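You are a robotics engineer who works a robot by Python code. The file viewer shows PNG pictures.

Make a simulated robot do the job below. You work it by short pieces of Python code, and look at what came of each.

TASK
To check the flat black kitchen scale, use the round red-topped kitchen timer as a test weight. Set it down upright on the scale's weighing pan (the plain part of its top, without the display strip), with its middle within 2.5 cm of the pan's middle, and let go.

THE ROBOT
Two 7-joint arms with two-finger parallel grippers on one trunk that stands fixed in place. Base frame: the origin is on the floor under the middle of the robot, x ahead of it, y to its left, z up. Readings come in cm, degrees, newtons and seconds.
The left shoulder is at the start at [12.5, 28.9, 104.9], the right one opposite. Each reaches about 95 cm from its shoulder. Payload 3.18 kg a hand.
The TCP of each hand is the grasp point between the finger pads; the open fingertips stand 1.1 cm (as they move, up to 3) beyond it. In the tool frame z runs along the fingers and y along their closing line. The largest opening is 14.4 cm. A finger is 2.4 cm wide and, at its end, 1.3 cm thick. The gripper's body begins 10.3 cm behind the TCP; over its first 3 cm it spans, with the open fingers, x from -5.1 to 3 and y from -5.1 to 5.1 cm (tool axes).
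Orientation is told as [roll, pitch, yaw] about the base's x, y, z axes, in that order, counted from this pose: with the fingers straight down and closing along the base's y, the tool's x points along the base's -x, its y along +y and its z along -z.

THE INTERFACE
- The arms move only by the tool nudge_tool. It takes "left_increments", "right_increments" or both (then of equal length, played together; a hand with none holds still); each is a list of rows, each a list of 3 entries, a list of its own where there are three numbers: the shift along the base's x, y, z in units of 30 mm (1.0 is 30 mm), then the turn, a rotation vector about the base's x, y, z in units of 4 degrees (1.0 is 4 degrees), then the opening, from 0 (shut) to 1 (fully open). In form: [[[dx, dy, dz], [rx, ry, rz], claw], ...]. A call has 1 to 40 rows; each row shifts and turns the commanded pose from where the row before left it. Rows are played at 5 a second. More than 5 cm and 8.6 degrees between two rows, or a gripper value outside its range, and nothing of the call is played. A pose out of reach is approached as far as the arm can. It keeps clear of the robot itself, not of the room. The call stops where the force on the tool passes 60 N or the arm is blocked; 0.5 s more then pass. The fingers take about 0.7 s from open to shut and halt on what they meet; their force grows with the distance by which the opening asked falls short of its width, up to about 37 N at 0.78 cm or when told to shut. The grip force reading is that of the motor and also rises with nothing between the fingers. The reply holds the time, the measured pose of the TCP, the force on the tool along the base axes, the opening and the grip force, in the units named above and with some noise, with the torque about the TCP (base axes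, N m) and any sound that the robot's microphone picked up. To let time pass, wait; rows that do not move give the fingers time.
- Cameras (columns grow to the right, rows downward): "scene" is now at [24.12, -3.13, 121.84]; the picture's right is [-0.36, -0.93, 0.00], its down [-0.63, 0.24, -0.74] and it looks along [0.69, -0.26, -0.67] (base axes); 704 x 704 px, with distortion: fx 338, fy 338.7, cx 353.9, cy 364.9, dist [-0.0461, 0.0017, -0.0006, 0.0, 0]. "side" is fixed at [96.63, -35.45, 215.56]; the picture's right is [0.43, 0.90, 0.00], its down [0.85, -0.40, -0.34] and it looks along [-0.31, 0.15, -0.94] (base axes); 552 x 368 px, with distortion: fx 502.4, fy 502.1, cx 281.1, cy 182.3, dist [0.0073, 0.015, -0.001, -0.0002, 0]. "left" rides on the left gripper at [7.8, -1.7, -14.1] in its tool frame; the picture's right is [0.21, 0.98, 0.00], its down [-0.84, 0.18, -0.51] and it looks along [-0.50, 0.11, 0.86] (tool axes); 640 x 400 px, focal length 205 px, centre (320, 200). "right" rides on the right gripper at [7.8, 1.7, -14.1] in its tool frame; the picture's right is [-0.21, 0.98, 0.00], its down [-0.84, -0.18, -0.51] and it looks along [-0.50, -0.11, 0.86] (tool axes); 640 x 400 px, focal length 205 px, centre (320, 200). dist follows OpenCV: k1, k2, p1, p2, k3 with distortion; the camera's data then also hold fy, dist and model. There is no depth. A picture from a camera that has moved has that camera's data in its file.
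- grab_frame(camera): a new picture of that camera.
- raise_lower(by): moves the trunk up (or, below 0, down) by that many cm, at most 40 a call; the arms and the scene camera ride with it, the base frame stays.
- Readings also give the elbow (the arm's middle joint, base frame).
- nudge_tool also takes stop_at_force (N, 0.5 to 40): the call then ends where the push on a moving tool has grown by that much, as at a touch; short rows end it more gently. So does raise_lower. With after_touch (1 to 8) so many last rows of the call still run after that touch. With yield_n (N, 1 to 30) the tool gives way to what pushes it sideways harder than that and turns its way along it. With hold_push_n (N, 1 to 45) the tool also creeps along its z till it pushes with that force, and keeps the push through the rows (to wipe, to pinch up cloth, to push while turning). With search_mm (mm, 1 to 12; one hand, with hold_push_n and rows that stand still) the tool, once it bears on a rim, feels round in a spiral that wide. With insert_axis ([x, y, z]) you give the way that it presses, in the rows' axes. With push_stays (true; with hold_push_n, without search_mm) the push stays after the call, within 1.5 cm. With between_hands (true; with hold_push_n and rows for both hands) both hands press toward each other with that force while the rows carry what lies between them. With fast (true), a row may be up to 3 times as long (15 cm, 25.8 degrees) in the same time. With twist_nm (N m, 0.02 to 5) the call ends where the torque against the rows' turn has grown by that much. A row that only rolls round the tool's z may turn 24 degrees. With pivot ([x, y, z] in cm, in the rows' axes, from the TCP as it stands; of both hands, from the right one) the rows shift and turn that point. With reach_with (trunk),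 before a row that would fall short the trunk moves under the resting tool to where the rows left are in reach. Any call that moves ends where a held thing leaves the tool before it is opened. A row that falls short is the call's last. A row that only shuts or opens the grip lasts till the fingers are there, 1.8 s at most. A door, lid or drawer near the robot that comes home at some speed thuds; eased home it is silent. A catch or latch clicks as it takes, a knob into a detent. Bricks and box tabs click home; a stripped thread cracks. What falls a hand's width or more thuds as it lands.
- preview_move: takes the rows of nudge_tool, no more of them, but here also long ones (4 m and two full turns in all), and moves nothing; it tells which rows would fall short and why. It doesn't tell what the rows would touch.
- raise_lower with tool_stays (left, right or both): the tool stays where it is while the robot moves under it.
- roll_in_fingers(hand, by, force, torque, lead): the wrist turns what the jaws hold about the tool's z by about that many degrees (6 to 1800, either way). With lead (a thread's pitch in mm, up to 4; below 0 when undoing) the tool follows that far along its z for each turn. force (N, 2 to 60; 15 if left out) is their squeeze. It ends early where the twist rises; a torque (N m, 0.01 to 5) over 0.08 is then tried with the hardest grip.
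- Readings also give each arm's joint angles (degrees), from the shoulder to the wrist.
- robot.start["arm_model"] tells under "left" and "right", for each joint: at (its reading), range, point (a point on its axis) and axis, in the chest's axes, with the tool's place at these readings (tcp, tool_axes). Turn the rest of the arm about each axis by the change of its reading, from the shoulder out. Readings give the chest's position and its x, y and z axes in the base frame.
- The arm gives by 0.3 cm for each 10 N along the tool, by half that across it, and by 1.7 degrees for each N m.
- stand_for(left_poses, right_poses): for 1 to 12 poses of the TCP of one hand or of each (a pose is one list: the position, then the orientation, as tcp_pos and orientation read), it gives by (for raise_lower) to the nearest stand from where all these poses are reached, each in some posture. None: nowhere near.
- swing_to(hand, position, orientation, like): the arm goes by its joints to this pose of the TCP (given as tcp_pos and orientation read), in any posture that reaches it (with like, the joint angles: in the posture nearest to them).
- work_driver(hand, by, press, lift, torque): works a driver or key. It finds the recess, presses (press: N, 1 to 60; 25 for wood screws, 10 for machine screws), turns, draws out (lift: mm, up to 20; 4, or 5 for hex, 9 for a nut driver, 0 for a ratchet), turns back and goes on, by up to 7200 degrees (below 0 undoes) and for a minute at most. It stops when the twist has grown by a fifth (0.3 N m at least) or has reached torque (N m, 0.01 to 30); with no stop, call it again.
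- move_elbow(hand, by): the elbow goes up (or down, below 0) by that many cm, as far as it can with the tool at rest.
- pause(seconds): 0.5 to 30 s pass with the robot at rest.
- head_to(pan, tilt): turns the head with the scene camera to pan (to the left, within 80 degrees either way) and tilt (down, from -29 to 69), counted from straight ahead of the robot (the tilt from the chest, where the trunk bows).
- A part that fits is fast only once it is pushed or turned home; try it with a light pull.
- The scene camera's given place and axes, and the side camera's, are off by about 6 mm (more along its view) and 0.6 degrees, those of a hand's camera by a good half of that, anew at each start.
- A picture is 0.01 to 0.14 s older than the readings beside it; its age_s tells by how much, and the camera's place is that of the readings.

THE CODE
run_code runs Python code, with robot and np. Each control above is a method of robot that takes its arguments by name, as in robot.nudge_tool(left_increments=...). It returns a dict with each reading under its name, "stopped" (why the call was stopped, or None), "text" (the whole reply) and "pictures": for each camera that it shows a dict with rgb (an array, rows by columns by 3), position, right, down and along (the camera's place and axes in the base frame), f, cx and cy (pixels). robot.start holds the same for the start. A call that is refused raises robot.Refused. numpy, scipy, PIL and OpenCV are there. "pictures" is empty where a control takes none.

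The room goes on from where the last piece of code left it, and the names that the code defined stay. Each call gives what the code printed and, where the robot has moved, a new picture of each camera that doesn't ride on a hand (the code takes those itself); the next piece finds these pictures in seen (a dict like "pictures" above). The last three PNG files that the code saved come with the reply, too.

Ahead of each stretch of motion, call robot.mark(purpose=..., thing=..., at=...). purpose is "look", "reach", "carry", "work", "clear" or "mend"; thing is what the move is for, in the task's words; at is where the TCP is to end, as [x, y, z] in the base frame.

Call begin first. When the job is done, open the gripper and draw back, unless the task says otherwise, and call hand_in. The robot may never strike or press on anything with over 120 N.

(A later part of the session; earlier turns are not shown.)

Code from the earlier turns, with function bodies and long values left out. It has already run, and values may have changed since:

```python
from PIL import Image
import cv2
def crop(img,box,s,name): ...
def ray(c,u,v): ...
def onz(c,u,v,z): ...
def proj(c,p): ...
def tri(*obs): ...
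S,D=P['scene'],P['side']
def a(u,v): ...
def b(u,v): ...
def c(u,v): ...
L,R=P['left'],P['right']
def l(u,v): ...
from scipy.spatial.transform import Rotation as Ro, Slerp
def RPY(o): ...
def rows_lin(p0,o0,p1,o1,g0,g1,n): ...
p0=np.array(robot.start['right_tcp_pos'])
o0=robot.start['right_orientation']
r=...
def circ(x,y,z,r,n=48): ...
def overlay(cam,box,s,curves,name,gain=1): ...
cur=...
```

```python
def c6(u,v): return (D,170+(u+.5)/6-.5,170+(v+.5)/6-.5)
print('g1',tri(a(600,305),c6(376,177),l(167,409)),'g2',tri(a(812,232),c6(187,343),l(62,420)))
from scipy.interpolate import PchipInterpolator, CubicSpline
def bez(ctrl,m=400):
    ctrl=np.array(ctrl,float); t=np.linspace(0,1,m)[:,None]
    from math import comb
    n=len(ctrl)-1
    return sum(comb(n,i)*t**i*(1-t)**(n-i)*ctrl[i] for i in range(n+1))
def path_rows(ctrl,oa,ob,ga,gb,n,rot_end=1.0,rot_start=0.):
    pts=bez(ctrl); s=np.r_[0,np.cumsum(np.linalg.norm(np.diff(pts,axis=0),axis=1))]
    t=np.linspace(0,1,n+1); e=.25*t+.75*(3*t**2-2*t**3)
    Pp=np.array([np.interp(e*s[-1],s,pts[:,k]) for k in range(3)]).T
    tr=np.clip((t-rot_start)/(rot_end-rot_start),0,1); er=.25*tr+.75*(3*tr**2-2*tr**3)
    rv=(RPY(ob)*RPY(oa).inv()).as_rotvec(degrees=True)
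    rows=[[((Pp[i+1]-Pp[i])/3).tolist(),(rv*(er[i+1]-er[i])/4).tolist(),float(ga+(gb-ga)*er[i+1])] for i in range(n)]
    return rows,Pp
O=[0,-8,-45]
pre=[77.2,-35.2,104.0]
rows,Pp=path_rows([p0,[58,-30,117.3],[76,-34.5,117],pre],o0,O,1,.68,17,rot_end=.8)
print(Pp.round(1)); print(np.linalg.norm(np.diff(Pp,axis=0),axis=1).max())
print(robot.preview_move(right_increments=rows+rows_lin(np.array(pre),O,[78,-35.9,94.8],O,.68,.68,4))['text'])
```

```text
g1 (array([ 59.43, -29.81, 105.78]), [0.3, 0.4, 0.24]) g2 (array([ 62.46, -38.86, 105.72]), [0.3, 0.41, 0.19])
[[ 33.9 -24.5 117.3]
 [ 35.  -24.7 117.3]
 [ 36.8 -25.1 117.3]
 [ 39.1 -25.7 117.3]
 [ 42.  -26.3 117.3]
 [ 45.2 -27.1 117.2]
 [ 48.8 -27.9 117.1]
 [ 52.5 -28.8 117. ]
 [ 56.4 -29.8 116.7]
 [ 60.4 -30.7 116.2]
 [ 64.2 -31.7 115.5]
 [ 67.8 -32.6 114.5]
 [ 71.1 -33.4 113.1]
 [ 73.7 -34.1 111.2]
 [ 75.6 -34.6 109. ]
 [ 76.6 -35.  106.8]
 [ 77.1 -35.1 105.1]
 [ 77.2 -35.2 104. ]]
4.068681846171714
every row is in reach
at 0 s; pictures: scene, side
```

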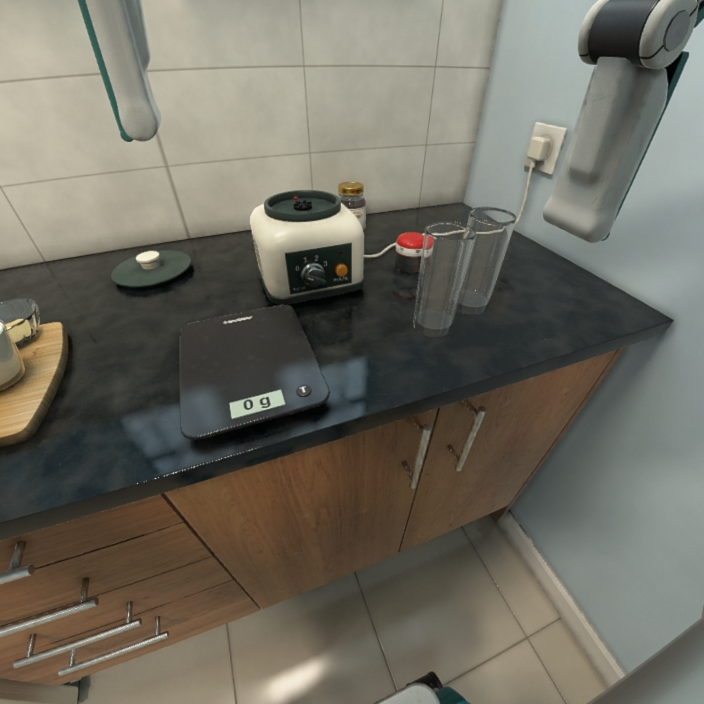

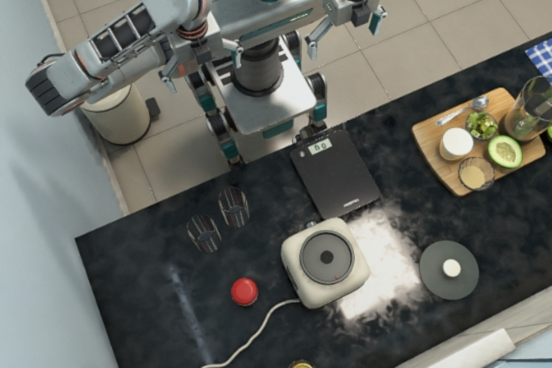

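```python
robot.mark(purpose="reach",thing="round red-topped kitchen timer",at=[78,-35.9,94.8])
r=robot.nudge_tool(right_increments=rows); print(r['text'])
cmd=np.array(pre,float)
R1=robot.grab_frame(camera='right')['pictures']['right']
overlay(R1,(120,60,520,340),3,[circ(77.9,-35.8,96,3.2),circ(77.9,-35.8,90.9,3.2)],'a.png',1.3)
```

```text
time: 4.0
left_tcp_pos: [41.32, 6.7, 120.33]
left_orientation: [0.0, -0.1, -0.1]
left_contact_force: [0.0, 0.1, -0.1]
left_moment: [-0.02, -0.06, -0.03]
left_width: 14.4
left_finger_force: 0.1
left_joint angles: [161.4, 18.1, -84.1, 88.8, -93.7, 139.2, -151.3]
left_elbow: [35.07, 37.21, 132.39]
right_tcp_pos: [77.44, -35.07, 103.91]
right_orientation: [0.0, -8.0, -44.9]
right_contact_force: [-0.4, 0.7, 0.2]
right_moment: [-0.01, 0.03, 0.0]
right_width: 9.74
right_finger_force: 0.0
right_joint angles: [136.5, 24.8, -101.8, 46.1, -125.7, 127.3, -160.9]
right_elbow: [43.84, -41.37, 119.0]
right joints allow a turn about the tool's z of: [340.0, -10.0]
trunk travel left (down, up): [-13.5, 23.4]
chest position: [10.62, 0.0, 105.6]
chest axes: [[0.9319, 0.0001, -0.3627], [0.0, 1.0, 0.0001], [0.3627, -0.0001, 0.9319]]
head pan, tilt: [-20.9, 42.3]
at 4 s; pictures: scene, side, a.png
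```

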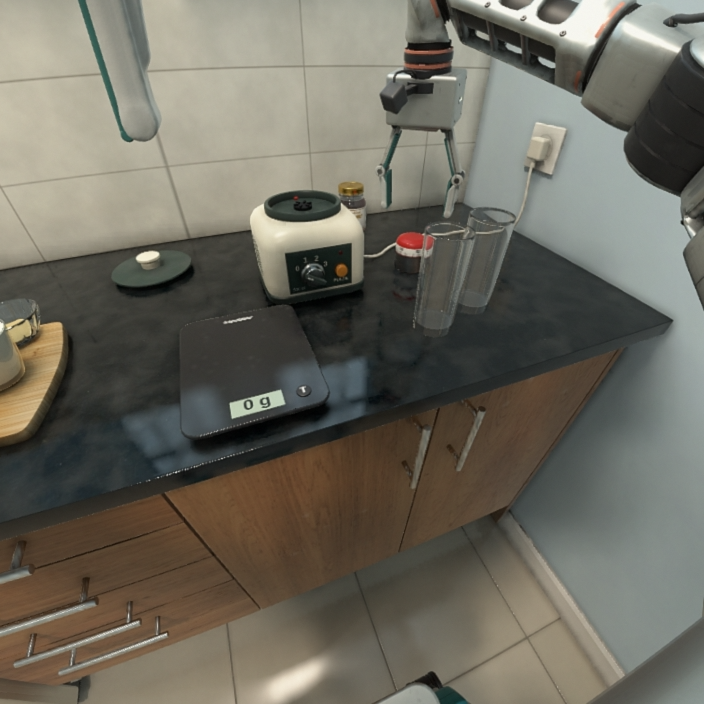

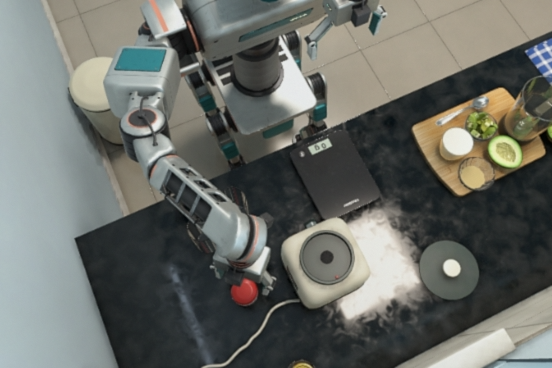

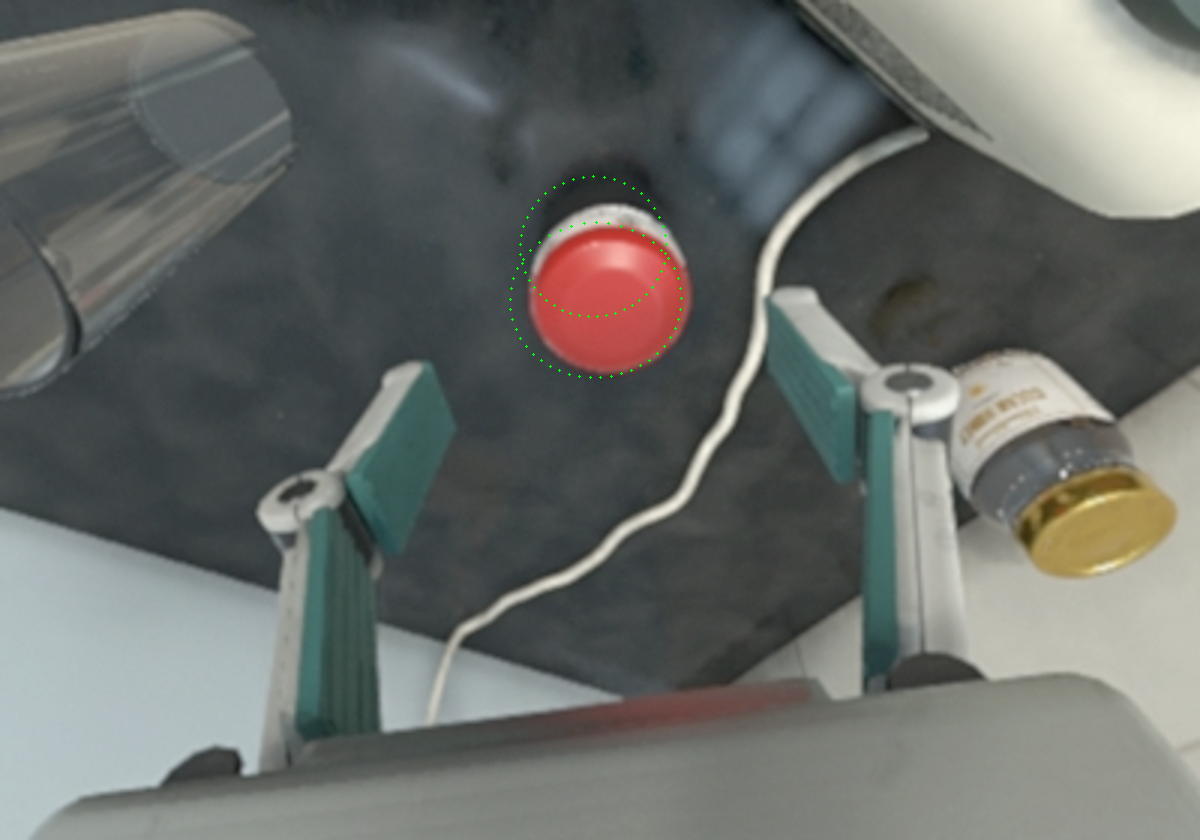

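```python
T0=np.diag([-1.,1,-1])
def toolR(o): return RPY(o).as_matrix()@T0
def h3(u,v,cam=None): return (cam or R1,120+(u+.5)/3-.5,60+(v+.5)/3-.5)
tcp=np.array(r['right_tcp_pos']);TR=toolR(r['right_orientation'])
print('cam in tool',TR.T@(R1['position']-tcp))
# pad tip corners -> intersect with pad planes
for (u,v),y in [((428,362),-4.87),((456,428),-4.87),((768,298),4.87),((768,366),4.87),((347,478),-4.87),((853,388),4.87)]:
    o,d=ray(*h3(u,v)); o=TR.T@(o-tcp); d=TR.T@d
    print((o+d*(y-o[1])/d[1]).round(2),(o+d*(2.6-o[2])/d[2]).round(2))
def redmask(cam):
    im=cam['rgb'].astype(int); m=((im[...,0]-im[...,1]>55)&(im[...,0]-im[...,2]>55)&(abs(im[...,1]-im[...,2])<25)).astype(np.uint8)
    cs,_=cv2.findContours(m,cv2.RETR_EXTERNAL,cv2.CHAIN_APPROX_NONE); return max(cs,key=cv2.contourArea)[:,0]
def fitc(cam,z):
    q=np.array([onz(cam,u,v,z)[:2] for u,v in redmask(cam)])
    s=np.linalg.lstsq(np.c_[2*q,np.ones(len(q))],(q**2).sum(1),rcond=None)[0]
    return s[:2].round(2),np.sqrt(s[2]+s[0]**2+s[1]**2).round(2)
for z in (95.5,96,96.5,97): print(z,fitc(R1,z),fitc(D,z))
print(tri(a(424,338),c(298,720),l(243,487),h3(611,308)))
S1=seen['scene']
tips=[np.array([tcp+TR@np.array([x,y,2.6]) for x in np.linspace(-1.2,1.2,7)]) for y in (-4.87,4.87)]
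overlay(S1,(360,150,490,290),7,tips,'a.png',1.4)
overlay(R1,(270,100,370,200),9,[],'b.png',2)
```

```text
cam in tool [  8.08746959   1.68617074 -14.07251093]
[ 1.63 -4.87  2.31] [ 1.51 -4.99  2.6 ]
[-0.79 -4.87  2.47] [-0.85 -4.92  2.6 ]
[1.79 4.87 1.62] [1.4  5.07 2.6 ]
[-0.61  4.87  2.37] [-0.73  4.92  2.6 ]
[ 1.99 -4.87 -3.95] [-1.96 -9.11  2.6 ]
[ 2.46  4.87 -4.78] [-2.02  7.4   2.6 ]
95.5 (array([ 78.45, -35.62]), np.float64(3.0)) (array([ 77.73, -36.2 ]), np.float64(2.95))
96 (array([ 78.29, -35.41]), np.float64(2.93)) (array([ 77.81, -36.2 ]), np.float64(2.94))
96.5 (array([ 78.13, -35.2 ]), np.float64(2.86)) (array([ 77.89, -36.2 ]), np.float64(2.92))
97 (array([ 77.96, -35.  ]), np.float64(2.79)) (array([ 77.97, -36.2 ]), np.float64(2.91))
(array([ 77.97, -35.61,  96.95]), [0.45, 0.48, 0.39, 0.47])
at 4 s; pictures: a.png, b.png
```

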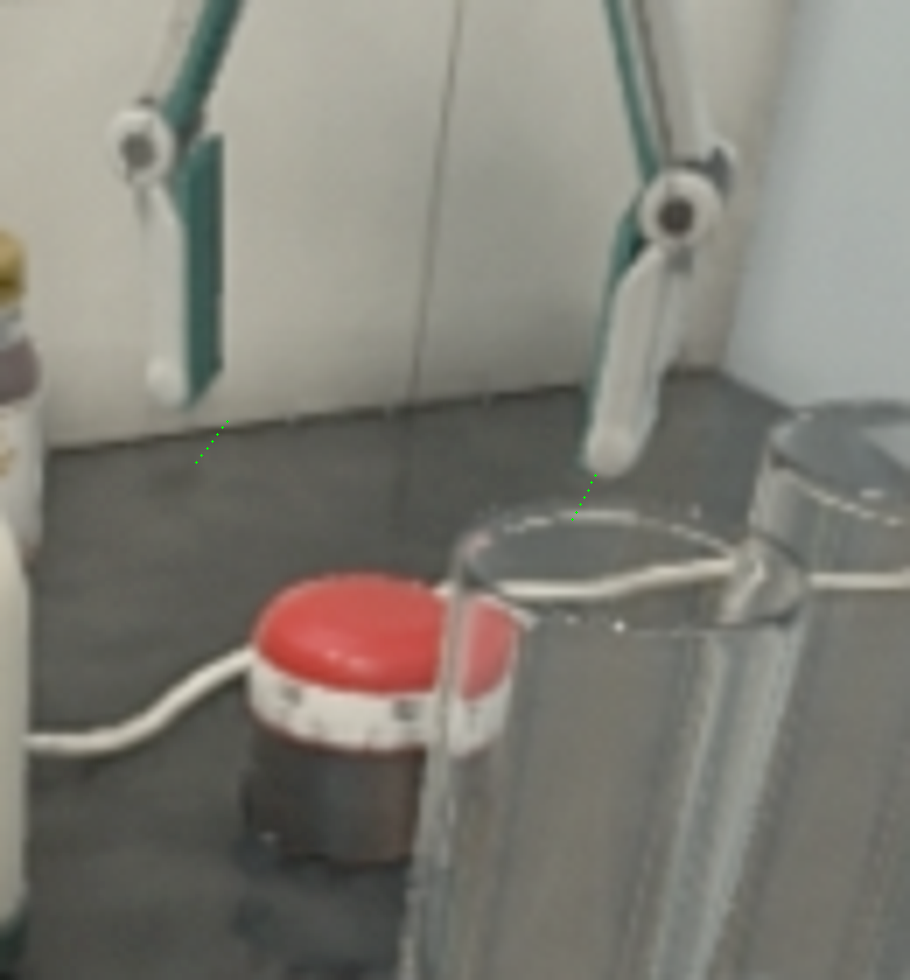

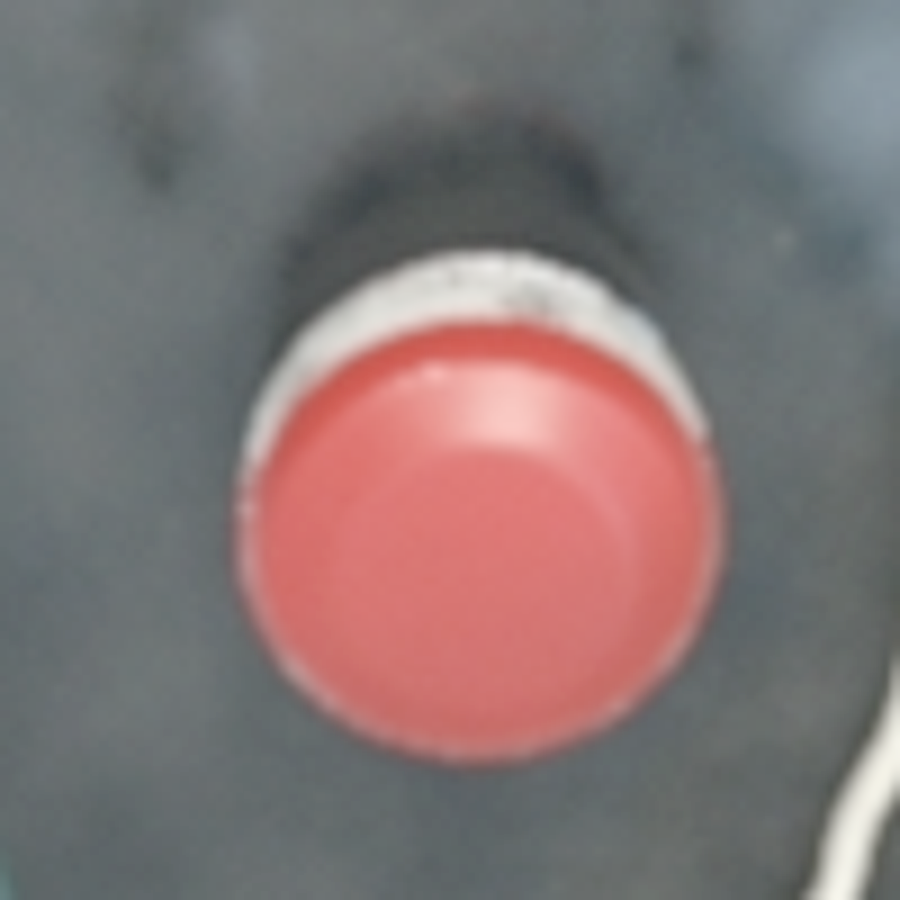

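```python
from scipy.optimize import least_squares
def s7(u,v): return (S1,360+(u+.5)/7-.5,150+(v+.5)/7-.5)
def r2(u,v): return (R,(u+.5)/2-.5,(v+.5)/2-.5)
def h9(u,v): return (R1,270+(u+.5)/9-.5,100+(v+.5)/9-.5)
grp={id(S):0,id(S1):0,id(D):1,id(L):2,id(R):3,id(R1):3}
def adj(cam,e):
    M=np.array([cam['right'],cam['down'],cam['along']]).T
    M2=M@Ro.from_rotvec(e[3:],degrees=True).as_matrix()
    c2=dict(cam); c2['position']=cam['position']+M@e[:3]; c2['right'],c2['down'],c2['along']=M2.T; return c2
pts={'timer':[a(424,333),c(297,720),l(243,487),h9(484,585)],
'T':[b(718,550),c(528,176),l(490,322),r2(824,388)],
'logo':[b(390,199),c(725,372),l(531,455)],
'd1':[b(346,614),c(650,143),(L,80+1021.5/5-.5,130+220.5/5-.5)],
'd2':[b(607,546),c(570,181),(L,80+880.5/5-.5,130+194.5/5-.5)],
'd3':[b(628,620),c(552,148),(L,80+884.5/5-.5,130+138.5/5-.5)],
'd4':[b(359,696),c(635,112),(L,80+1028.5/5-.5,130+163.5/5-.5)],
'g1':[a(600,305),c6(376,177),l(167,409)],'g2':[a(812,232),c6(187,343),l(62,420)],
'corner':[(S,674,321),(D,75,238),r2(309,438)],
'jar':[a(105,75),h3(1101,535)],
'pulse':[a(57,500),r2(738,550)],
'lid':[(S,148,256),(D,452,268)],'bl':[(S,303,204),c(628,588)]}
names=list(pts); X0=np.array([tri(*pts[n])[0] for n in names])
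known=[(h3(428,362),1.15,-4.87),(h3(456,428),-1.15,-4.87),(h3(768,298),1.15,4.87),(h3(768,366),-1.15,4.87),(s7(188,408),1.15,4.87),(s7(222,372),-1.15,4.87),(s7(581,466),1.15,-4.87)]
sig=np.array([[.4,.4,.6,.4,.4,.4]]*2+[[.22,.22,.33,.22,.22,.22]]*2)
def res(x):
    E=x[:24].reshape(4,6); zt=x[24]; X=x[25:].reshape(-1,3); out=[(E/sig).ravel(),[(zt-2.45)/.2]]
    for n,p in zip(names,X):
        for cam,u,v in pts[n]: out.append((proj(adj(cam,E[grp[id(cam)]]),p)[0]-[u,v])/.7)
    for (cam,u,v),xx,yy in known: out.append((proj(adj(cam,E[grp[id(cam)]]),tcp+TR@[xx,yy,zt])[0]-[u,v])/1.)
    return np.concatenate(out)
sol=least_squares(res,np.r_[np.zeros(24),2.45,X0.ravel()],loss='soft_l1')
E=sol.x[:24].reshape(4,6); print(E.round(2),sol.x[24],np.abs(sol.fun).max())
for n,p in zip(names,sol.x[25:].reshape(-1,3)): print(n,p.round(2))
Sa,Da,La,Ra=adj(S,E[0]),adj(D,E[1]),adj(L,E[2]),adj(R1,E[3])
for z in (95,95.5,96): print(z,fitc(Ra,z),fitc(Da,z))
for z in (89.5,90,90.5): print('foot',onz(Sa,*a(405,518)[1:],z).round(1))
z=sol.x[25:].reshape(-1,3)[2:7,2].mean()
print('scale scene',[onz(Sa,*b(u,v)[1:],z).round(1) for u,v in [(100,300),(105,720),(200,778),(540,685),(780,612),(835,520),(680,170),(560,130),(170,212)]])
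print('scale left',[onz(La,*l(u,v)[1:],z).round(1) for u,v in [(464,320),(464,440),(490,462),(570,473),(595,455),(617,345),(600,320),(490,299)]])
```

```text
[[ 0.25  0.02  0.71 -0.62 -0.07  0.01]
 [ 0.09  0.13 -0.29 -0.42  0.22  0.06]
 [-0.01 -0.02  0.4  -0.1   0.03 -0.01]
 [ 0.06  0.26  0.03 -0.4  -0.07  0.07]] 2.3640657252326114 2.274052661286297
timer [ 78.86 -36.16  96.  ]
T [52.09 -7.59 92.02]
logo [69.76 -2.   91.81]
d1 [53.41  0.94 91.81]
d2 [53.51 -5.2  91.7 ]
d3 [50.89 -5.16 91.85]
d4 [50.84  0.93 91.81]
g1 [ 60.05 -30.07 104.86]
g2 [ 63.08 -39.17 104.8 ]
corner [ 47.28 -69.82  89.58]
jar [101.4  -32.07  99.92]
pulse [ 72.26 -19.49  95.49]
lid [95.46 11.87 93.33]
bl [ 81.23 -16.26 103.44]
95 (array([ 78.92, -36.21]), np.float64(3.11)) (array([ 78.85, -36.21]), np.float64(2.96))
95.5 (array([ 78.76, -36.  ]), np.float64(3.04)) (array([ 78.93, -36.21]), np.float64(2.95))
96 (array([ 78.59, -35.79]), np.float64(2.96)) (array([ 79. , -36.2]), np.float64(2.94))
foot [ 77.1 -35.5  89.5]
foot [ 76.3 -35.   90. ]
foot [ 75.5 -34.4  90.5]
scale scene [array([67.9,  6.4, 91.8]), array([52.2,  6.3, 91.8]), array([49.8,  4.4, 91.8]), array([49.8, -2.9, 91.8]), array([49.9, -8.5, 91.8]), array([ 52.3, -10.5,  91.8]), array([ 68.2, -10.6,  91.8]), array([71.7, -7.5, 91.8]), array([71.6,  4.4, 91.8])]
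scale left [array([ 52.6, -10.4,  91.8]), array([ 68.9, -10.5,  91.8]), array([71.9, -7.1, 91.8]), array([71.6,  3.4, 91.8]), array([67.8,  6.2, 91.8]), array([52. ,  6.3, 91.8]), array([49.6,  3.9, 91.8]), array([49.7, -7.7, 91.8])]
at 4 s; pictures: none, as the robot has not moved
```

```python
G=np.array([78.7,-36.1,94.1])
robot.mark(purpose="reach",thing="round red-topped kitchen timer",at=G.tolist())
rows,Pp=path_rows([cmd,[78.3,-35.8,100],G],O,O,.68,.68,7)
r=robot.nudge_tool(right_increments=rows); print(r['text']); cmd=G.copy()
R2=robot.grab_frame(camera='right')['pictures']['right']
print(fitc(adj(R2,E[3]),95.2),fitc(adj(R2,E[3]),95.6))
overlay(R2,(120,60,520,340),3,[],'a.png',1.3)
```

```text
time: 5.8
left_tcp_pos: [41.34, 6.71, 120.32]
left_orientation: [0.0, -0.1, -0.1]
left_contact_force: [-0.2, -0.2, 0.6]
left_moment: [0.0, 0.0, 0.03]
left_width: 14.4
left_finger_force: 0.0
left_joint angles: [161.5, 18.1, -84.1, 88.8, -93.7, 139.3, -151.4]
left_elbow: [35.07, 37.21, 132.39]
right_tcp_pos: [78.9, -35.96, 94.09]
right_orientation: [0.1, -8.2, -45.0]
right_contact_force: [1.2, 0.1, 0.2]
right_moment: [0.01, 0.05, -0.01]
right_width: 9.74
right_finger_force: 0.1
right_joint angles: [126.3, 29.0, -96.2, 52.1, -127.6, 118.0, -152.6]
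right_elbow: [44.6, -43.69, 113.13]
right joints allow a turn about the tool's z of: [340.0, -20.0]
trunk travel left (down, up): [-13.5, 23.4]
chest position: [10.65, 0.01, 105.58]
chest axes: [[0.9316, 0.0, -0.3635], [0.0, 1.0, 0.0], [0.3635, 0.0, 0.9316]]
head pan, tilt: [-20.9, 42.3]
(array([ 78.95, -36.29]), np.float64(3.11)) (array([ 78.76, -36.02]), np.float64(3.01))
at 6 s; pictures: scene, side, a.png
```

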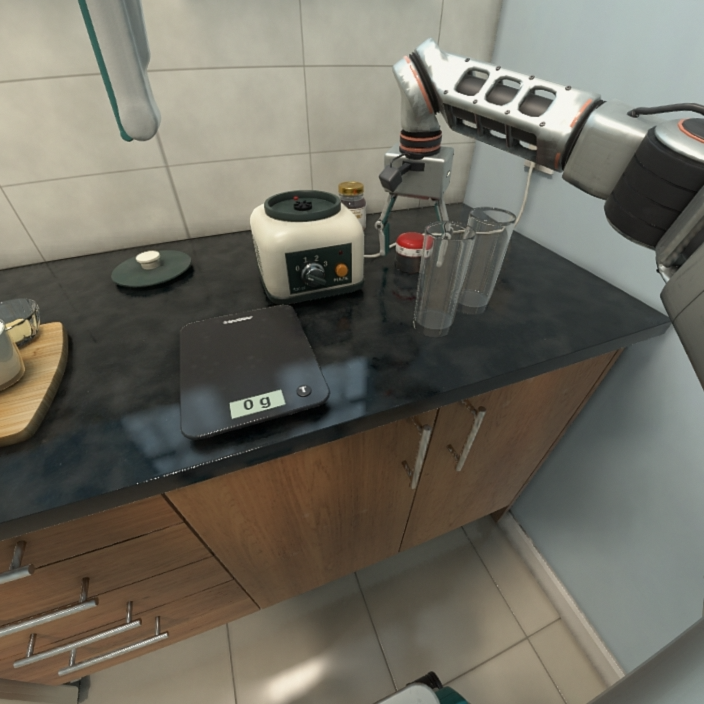

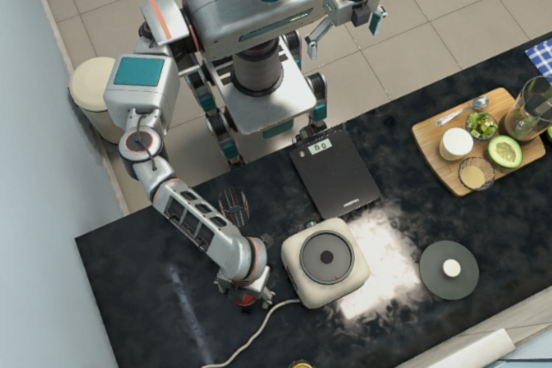

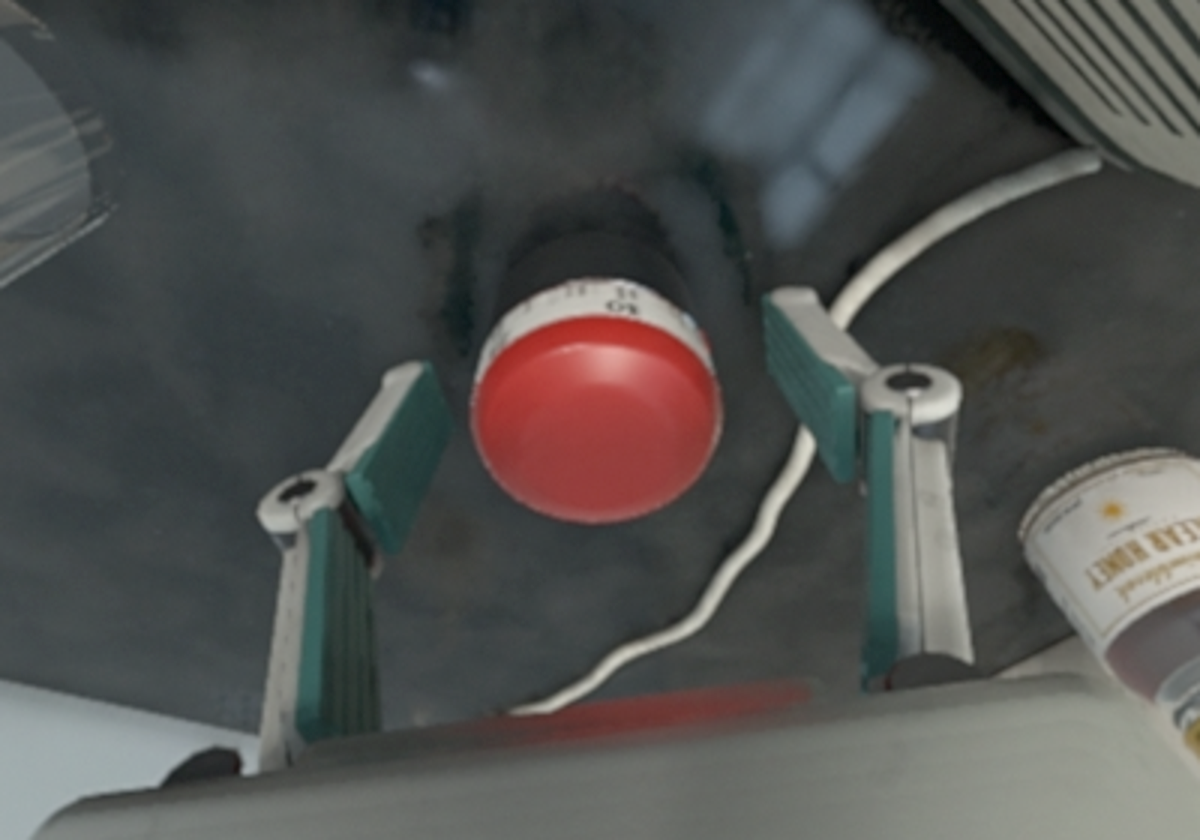

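```python
g=5.3/14.4
r=robot.nudge_tool(right_increments=[[[0,0,0],[0,0,0],g]]); print(r['text'])
R3=robot.grab_frame(camera='right')['pictures']['right']
print(fitc(adj(R3,E[3]),95.4))
overlay(R3,(120,60,520,340),3,[],'a.png',1.3)
rg=r
above=np.array([62.7,-2.1,98.0])
ctrl=[cmd,[78.7,-36.1,112],[77,-36,121],[66,-20,116],[62,-3,117],[62.7,-2.1,108],above]
rows,Pp=path_rows(ctrl,O,O,g,g,26)
print(Pp.round(1)); print(np.linalg.norm(np.diff(Pp,axis=0),axis=1).max())
print(robot.preview_move(right_increments=rows+rows_lin(above,O,above-[0,0,3],O,g,g,3))['text'])
```

```text
time: 6.8
left_tcp_pos: [41.34, 6.7, 120.3]
left_orientation: [0.0, 0.0, -0.1]
left_contact_force: [0.8, -0.6, 0.2]
left_mean force: [0.06, 0.03, -0.02]
left_moment: [-0.03, -0.01, -0.01]
left_width: 14.4
left_finger_force: 0.1
left_joint angles: [161.5, 18.0, -84.1, 88.8, -93.7, 139.3, -151.4]
left_elbow: [35.07, 37.21, 132.39]
right_tcp_pos: [79.01, -36.06, 94.02]
right_orientation: [0.0, -8.2, -45.0]
right_contact_force: [0.2, -0.5, -0.3]
right_mean force: [0.41, 0.1, 0.17]
right_moment: [-0.07, 0.02, 0.01]
right_width: 6.16
right_finger_force: 35.8
right_joint angles: [126.2, 28.9, -96.3, 52.1, -127.6, 117.9, -152.5]
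right_elbow: [44.6, -43.69, 113.13]
right joints allow a turn about the tool's z of: [340.0, -20.0]
trunk travel left (down, up): [-13.5, 23.4]
chest position: [10.65, 0.01, 105.58]
chest axes: [[0.9316, 0.0, -0.3635], [0.0, 1.0, 0.0], [0.3635, 0.0, 0.9316]]
head pan, tilt: [-20.9, 42.3]
(array([ 78.69, -36.02]), np.float64(3.03))
[[ 78.7 -36.1  94.1]
 [ 78.7 -36.1  94.9]
 [ 78.7 -36.1  96.1]
 [ 78.7 -36.1  97.7]
 [ 78.6 -36.   99.6]
 [ 78.5 -35.9 101.8]
 [ 78.2 -35.7 104.3]
 [ 77.8 -35.3 106.9]
 [ 77.1 -34.4 109.5]
 [ 76.  -32.9 112. ]
 [ 74.6 -30.7 113.8]
 [ 73.  -28.1 115. ]
 [ 71.4 -25.2 115.6]
 [ 69.9 -22.2 115.8]
 [ 68.5 -19.1 115.6]
 [ 67.1 -16.1 115.1]
 [ 65.9 -13.1 114.3]
 [ 64.9 -10.3 113.3]
 [ 64.   -7.8 111.8]
 [ 63.4  -5.6 110. ]
 [ 63.   -4.  107.9]
 [ 62.8  -3.  105.6]
 [ 62.7  -2.5 103.5]
 [ 62.7  -2.2 101.6]
 [ 62.7  -2.1 100. ]
 [ 62.7  -2.1  98.8]
 [ 62.7  -2.1  98. ]]
3.385208546198675
every row is in reach
at 7 s; pictures: scene, side, a.png
```

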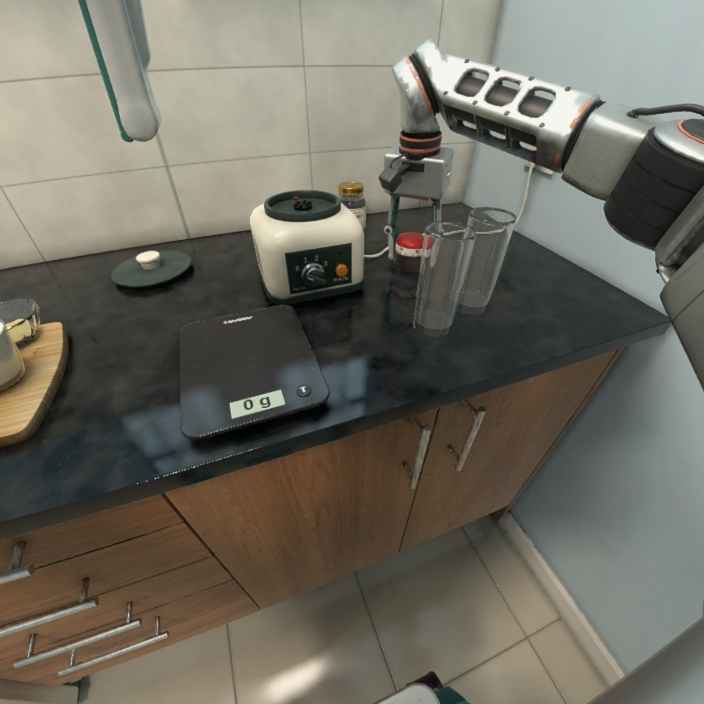

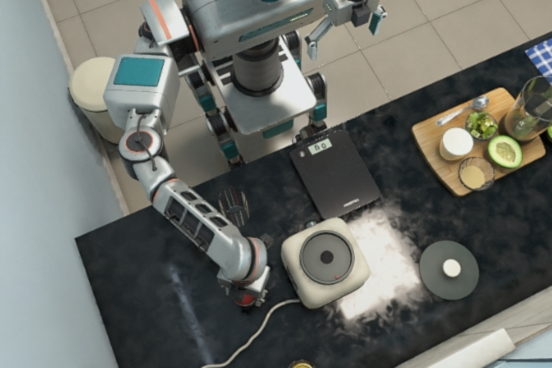

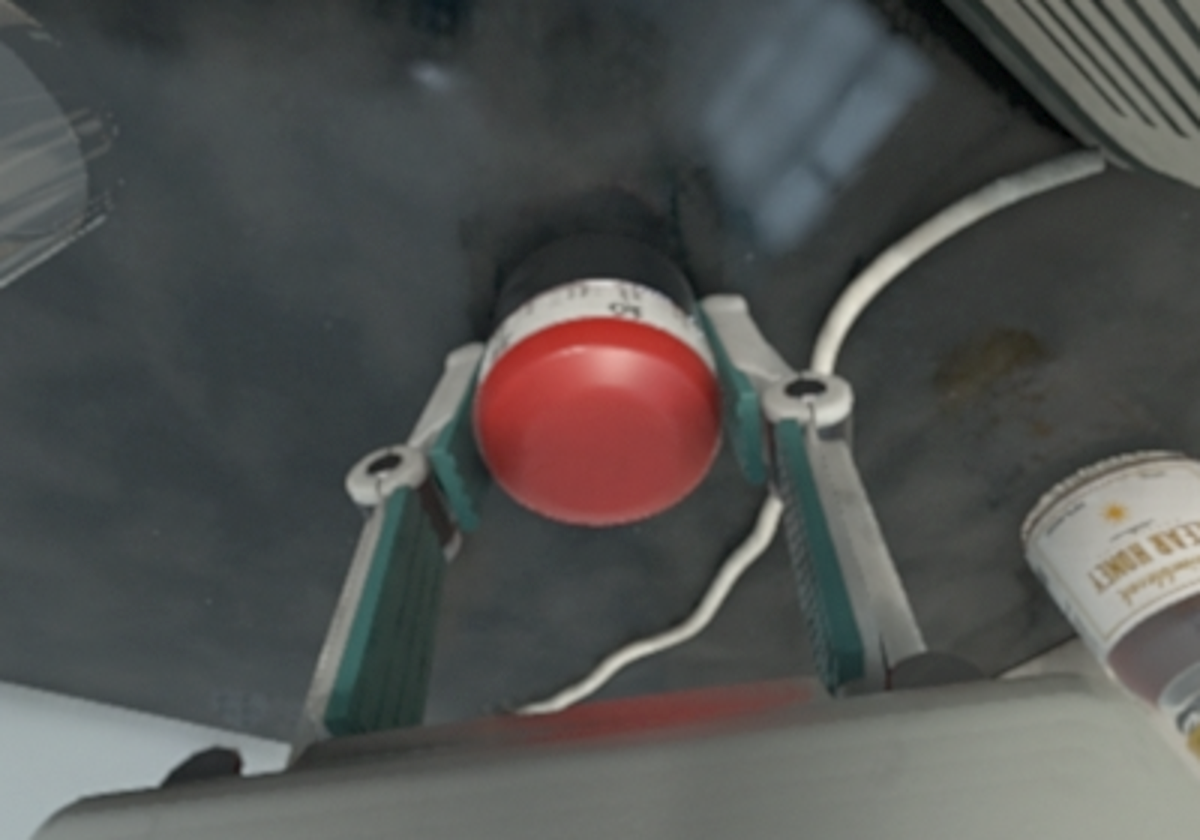

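```python
above=np.array([62.9,-2.1,98.0])
ctrl=[cmd,[78.7,-36.1,110],[77,-36,118],[66,-20,113],[62,-3,114],[62.9,-2.1,106],above]
rows,Pp=path_rows(ctrl,O,O,g,g,24)
print(Pp.round(1)[5:19])
t=robot.preview_move(right_increments=rows)['text']; print(t)
assert 'every row' in t
robot.mark(purpose="carry",thing="round red-topped kitchen timer",at=[62.9,-2.1,96.0])
r=robot.nudge_tool(right_increments=rows); print(r['text']); cmd=above.copy()
R4=robot.grab_frame(camera='right')['pictures']['right']
print(fitc(adj(R4,E[3]),95.4+r['right_tcp_pos'][2]-94.02))
overlay(R4,(0,0,640,400),2,[],'a.png',1.3)
```

```text
[[ 78.3 -35.8 102.2]
 [ 78.  -35.4 104.7]
 [ 77.3 -34.6 107.3]
 [ 76.1 -33.1 109.7]
 [ 74.7 -30.8 111.4]
 [ 73.1 -28.2 112.5]
 [ 71.5 -25.2 113. ]
 [ 69.9 -22.2 113.1]
 [ 68.5 -19.1 112.9]
 [ 67.1 -16.1 112.4]
 [ 65.9 -13.1 111.7]
 [ 64.9 -10.2 110.7]
 [ 64.1  -7.6 109.4]
 [ 63.4  -5.4 107.8]]
every row is in reach
time: 12.1
left_tcp_pos: [41.36, 6.71, 120.3]
left_orientation: [0.0, 0.0, -0.1]
left_contact_force: [0.2, -0.7, 0.3]
left_moment: [0.03, 0.04, 0.02]
left_width: 14.4
left_finger_force: 0.1
left_joint angles: [161.2, 18.1, -84.1, 88.9, -93.7, 139.1, -151.3]
left_elbow: [35.07, 37.21, 132.39]
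right_tcp_pos: [63.14, -1.84, 97.72]
right_orientation: [0.0, -8.2, -45.0]
right_contact_force: [0.4, 0.2, -1.9]
right_moment: [0.03, 0.0, 0.01]
right_width: 6.16
right_finger_force: 35.5
right_joint angles: [127.6, 6.3, -84.8, 75.8, -130.9, 131.2, -112.8]
right_elbow: [47.57, -29.62, 115.54]
right joints allow a turn about the tool's z of: [300.0, -60.0]
trunk travel left (down, up): [-13.5, 23.4]
chest position: [10.63, 0.06, 105.78]
chest axes: [[0.9326, 0.0, -0.3609], [0.0, 1.0, 0.0], [0.3609, 0.0, 0.9326]]
head pan, tilt: [-20.9, 42.3]
(array([62.82, -2.15]), np.float64(2.89))
at 12 s; pictures: scene, side, a.png
```

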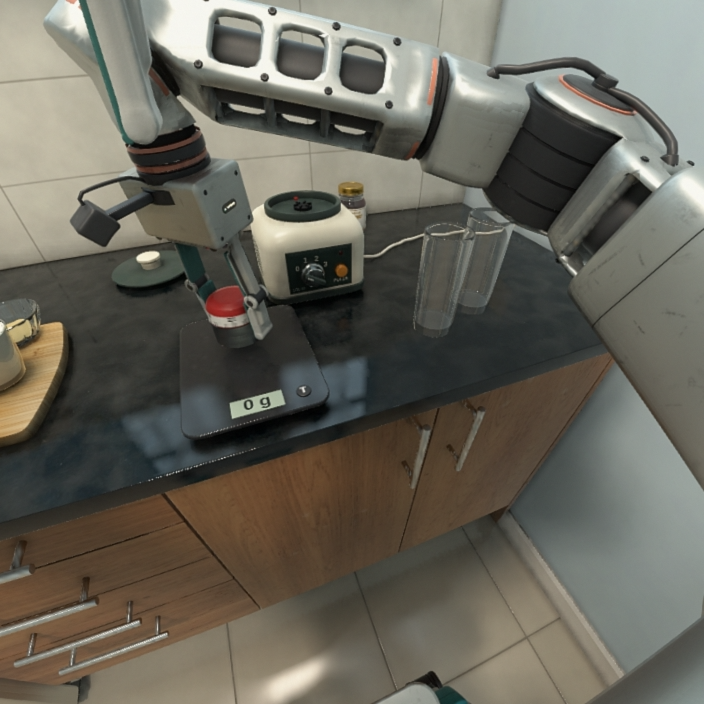

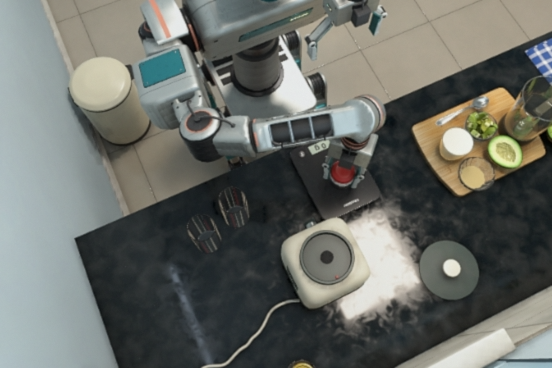

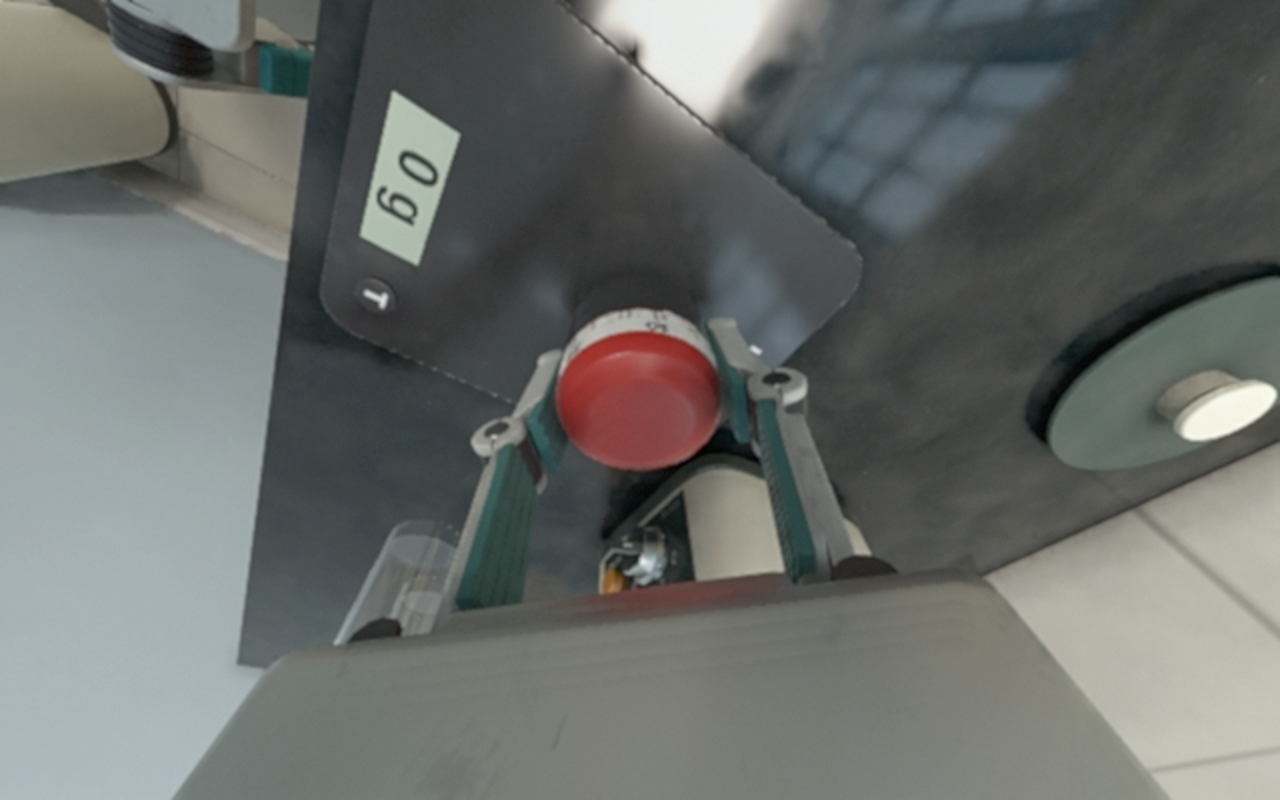

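```python
R4a=adj(R4,E[3])
for z in (91.8,92.2):
    print(z,[onz(R4a,(u+.5)/2-.5,(v+.5)/2-.5,z)[:2].round(1) for u,v in [(365,40),(325,270),(400,355),(500,397),(800,348),(845,302),(820,218),(600,35),(393,90),(461,133),(417,266),(359,236)]])
print(fitc(adj(seen['side'],E[1]),99.1))
```

```text
91.8 [array([49.6,  1.7]), array([49.7, -7.8]), array([ 53.6, -10.7]), array([ 59.2, -10.6]), array([71.6,  1.1]), array([71.6,  4.2]), array([67.4,  6.3]), array([56.3,  6.2]), array([50.7,  0.8]), array([53.2,  0.9]), array([53.1, -5.3]), array([50.7, -5.3])]
92.2 [array([49.8,  1.8]), array([49.8, -7.5]), array([ 53.7, -10.4]), array([ 59.1, -10.3]), array([71.3,  1.2]), array([71.3,  4.2]), array([67.2,  6.2]), array([56.3,  6.2]), array([50.9,  0.9]), array([53.3,  1. ]), array([53.2, -5.1]), array([50.8, -5.1])]
(array([63.78, -2.58]), np.float64(2.24))
at 12 s; pictures: none, as the robot has not moved
```

```python
robot.mark(purpose="carry",thing="round red-topped kitchen timer",at=[62.9,-2.1,95.9])
rows=[[[0,-0.02/3,-0.3/3],[0,0,0],g]]*4+[[[0,0,-0.2/3],[0,0,0],g]]*8
r=robot.nudge_tool(right_increments=rows,stop_at_force=2.5); print(r['stopped']); print(r['text'])
R5=robot.grab_frame(camera='right')['pictures']['right']
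overlay(R5,(120,20,520,300),3,[],'a.png',1.3)
```

```text
stopped in row 11 (right hand): the force on the tool changed by as much as was asked; the commanded pose now lies on the row's line, as far along as the tool got
time: 14.8
left_tcp_pos: [41.35, 6.71, 120.27]
left_orientation: [0.0, 0.0, -0.1]
left_contact_force: [-0.6, 0.2, -0.5]
left_moment: [0.0, -0.01, 0.04]
left_width: 14.4
left_finger_force: 0.1
left_joint angles: [161.8, 18.0, -84.1, 88.7, -93.8, 139.4, -151.5]
left_elbow: [34.85, 37.26, 132.48]
right_tcp_pos: [63.06, -2.03, 95.84]
right_orientation: [0.0, -8.2, -45.0]
right_contact_force: [0.2, -0.2, 0.6]
right_moment: [0.0, 0.06, 0.0]
right_width: 6.16
right_finger_force: 35.5
right_joint angles: [125.7, 6.8, -84.2, 77.7, -132.6, 130.9, -111.5]
right_elbow: [47.78, -30.18, 114.06]
right joints allow a turn about the tool's z of: [300.0, -70.0]
trunk travel left (down, up): [-13.5, 23.5]
chest position: [10.76, -0.01, 105.49]
chest axes: [[0.9301, 0.0, -0.3672], [0.0, 1.0, -0.0001], [0.3672, 0.0, 0.9301]]
head pan, tilt: [-20.9, 42.3]
stopped in row 11 (right hand): the force on the tool changed by as much as was asked; the commanded pose now lies on the row's line, as far along as the tool got
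at 15 s; pictures: scene, side, a.png
```

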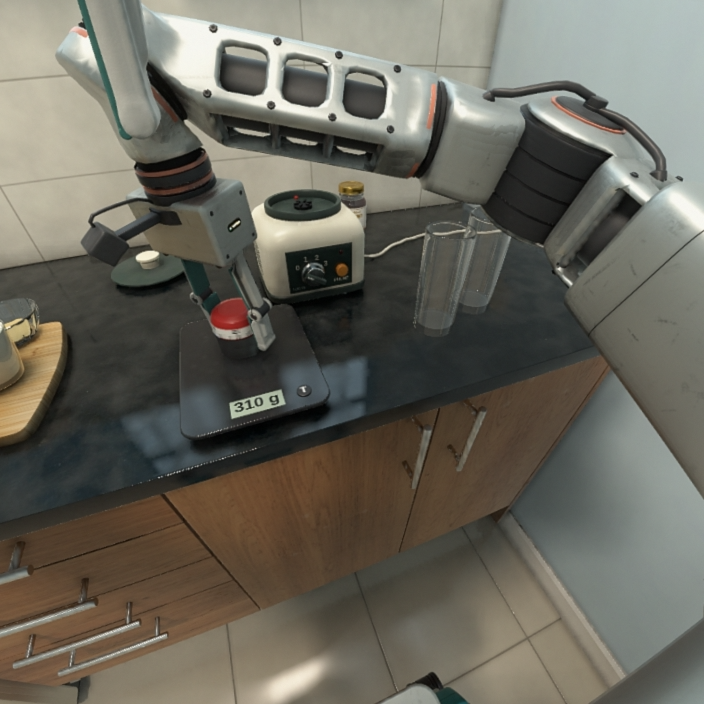

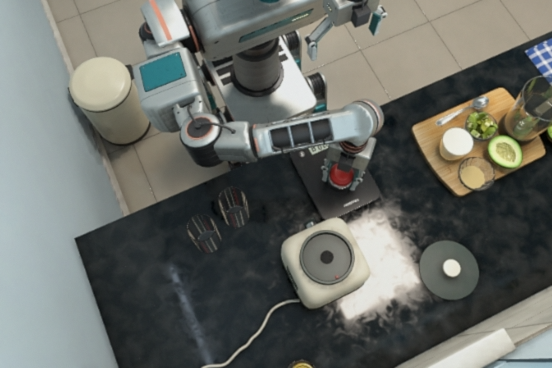

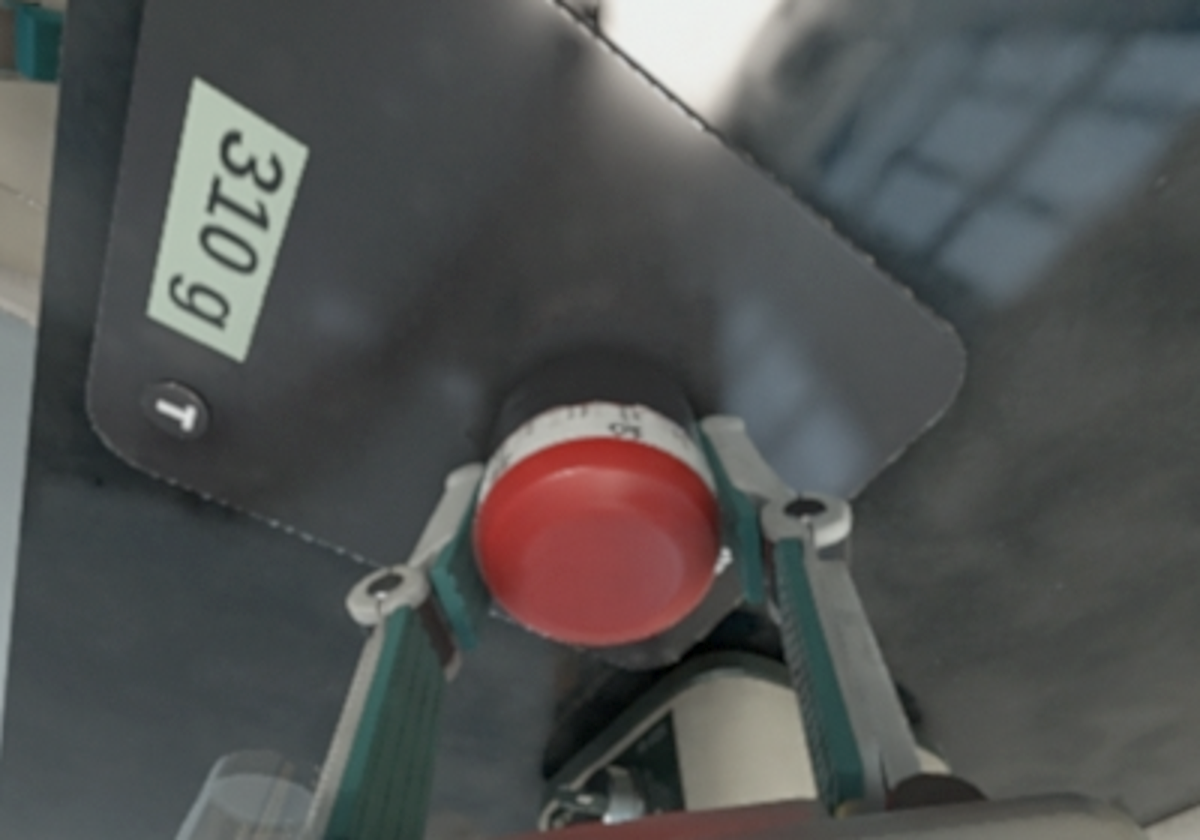

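```python
cmd=np.array(r['right_tcp_pos']); end=np.array([60.5,-8,114.])
rows,Pp=path_rows([cmd,cmd+[0,0,9],cmd+[-.5,0,16],end],O,O,.72,1,11,rot_start=.3)
rows=[[[0,0,0],[0,0,0],.72]]+rows
t=robot.preview_move(right_increments=rows)['text']; print(t); assert 'every row' in t
robot.mark(purpose="clear",thing="round red-topped kitchen timer",at=end.tolist())
r=robot.nudge_tool(right_increments=rows); print(r['text'])
R6=robot.grab_frame(camera='right')['pictures']['right']
S6=robot.grab_frame(camera='scene')['pictures']['scene']
D6=robot.grab_frame(camera='side')['pictures']['side']
print(fitc(adj(R6,E[3]),97.2),fitc(adj(D6,E[1]),97.2))
overlay(R6,(0,0,640,400),2,[],'a.png',1.3)
overlay(S6,(150,170,530,460),3,[],'b.png',1.3)
```

```text
every row is in reach
time: 18.1
left_tcp_pos: [41.33, 6.7, 120.31]
left_orientation: [0.0, 0.0, -0.1]
left_contact_force: [-0.1, -0.5, -0.3]
left_moment: [0.03, -0.01, -0.01]
left_width: 14.4
left_finger_force: 0.0
left_joint angles: [161.6, 18.0, -84.1, 88.8, -93.7, 139.3, -151.4]
left_elbow: [34.85, 37.26, 132.48]
right_tcp_pos: [60.54, -8.04, 113.79]
right_orientation: [0.3, -7.8, -45.0]
right_contact_force: [-0.6, 1.3, 0.3]
right_moment: [0.01, -0.01, -0.02]
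right_width: 14.4
right_finger_force: 0.1
right_joint angles: [147.4, 10.8, -89.1, 69.1, -123.6, 144.1, -130.9]
right_elbow: [42.05, -32.45, 126.09]
right joints allow a turn about the tool's z of: [310.0, -40.0]
trunk travel left (down, up): [-13.5, 23.5]
chest position: [10.65, 0.01, 105.64]
chest axes: [[0.9311, 0.0, -0.3649], [0.0, 1.0, 0.0001], [0.3649, 0.0, 0.9311]]
head pan, tilt: [-20.9, 42.3]
(array([63. , -2.1]), np.float64(3.02)) (array([63.17, -2.13]), np.float64(2.97))
at 18 s; pictures: scene, side, a.png, b.png
```

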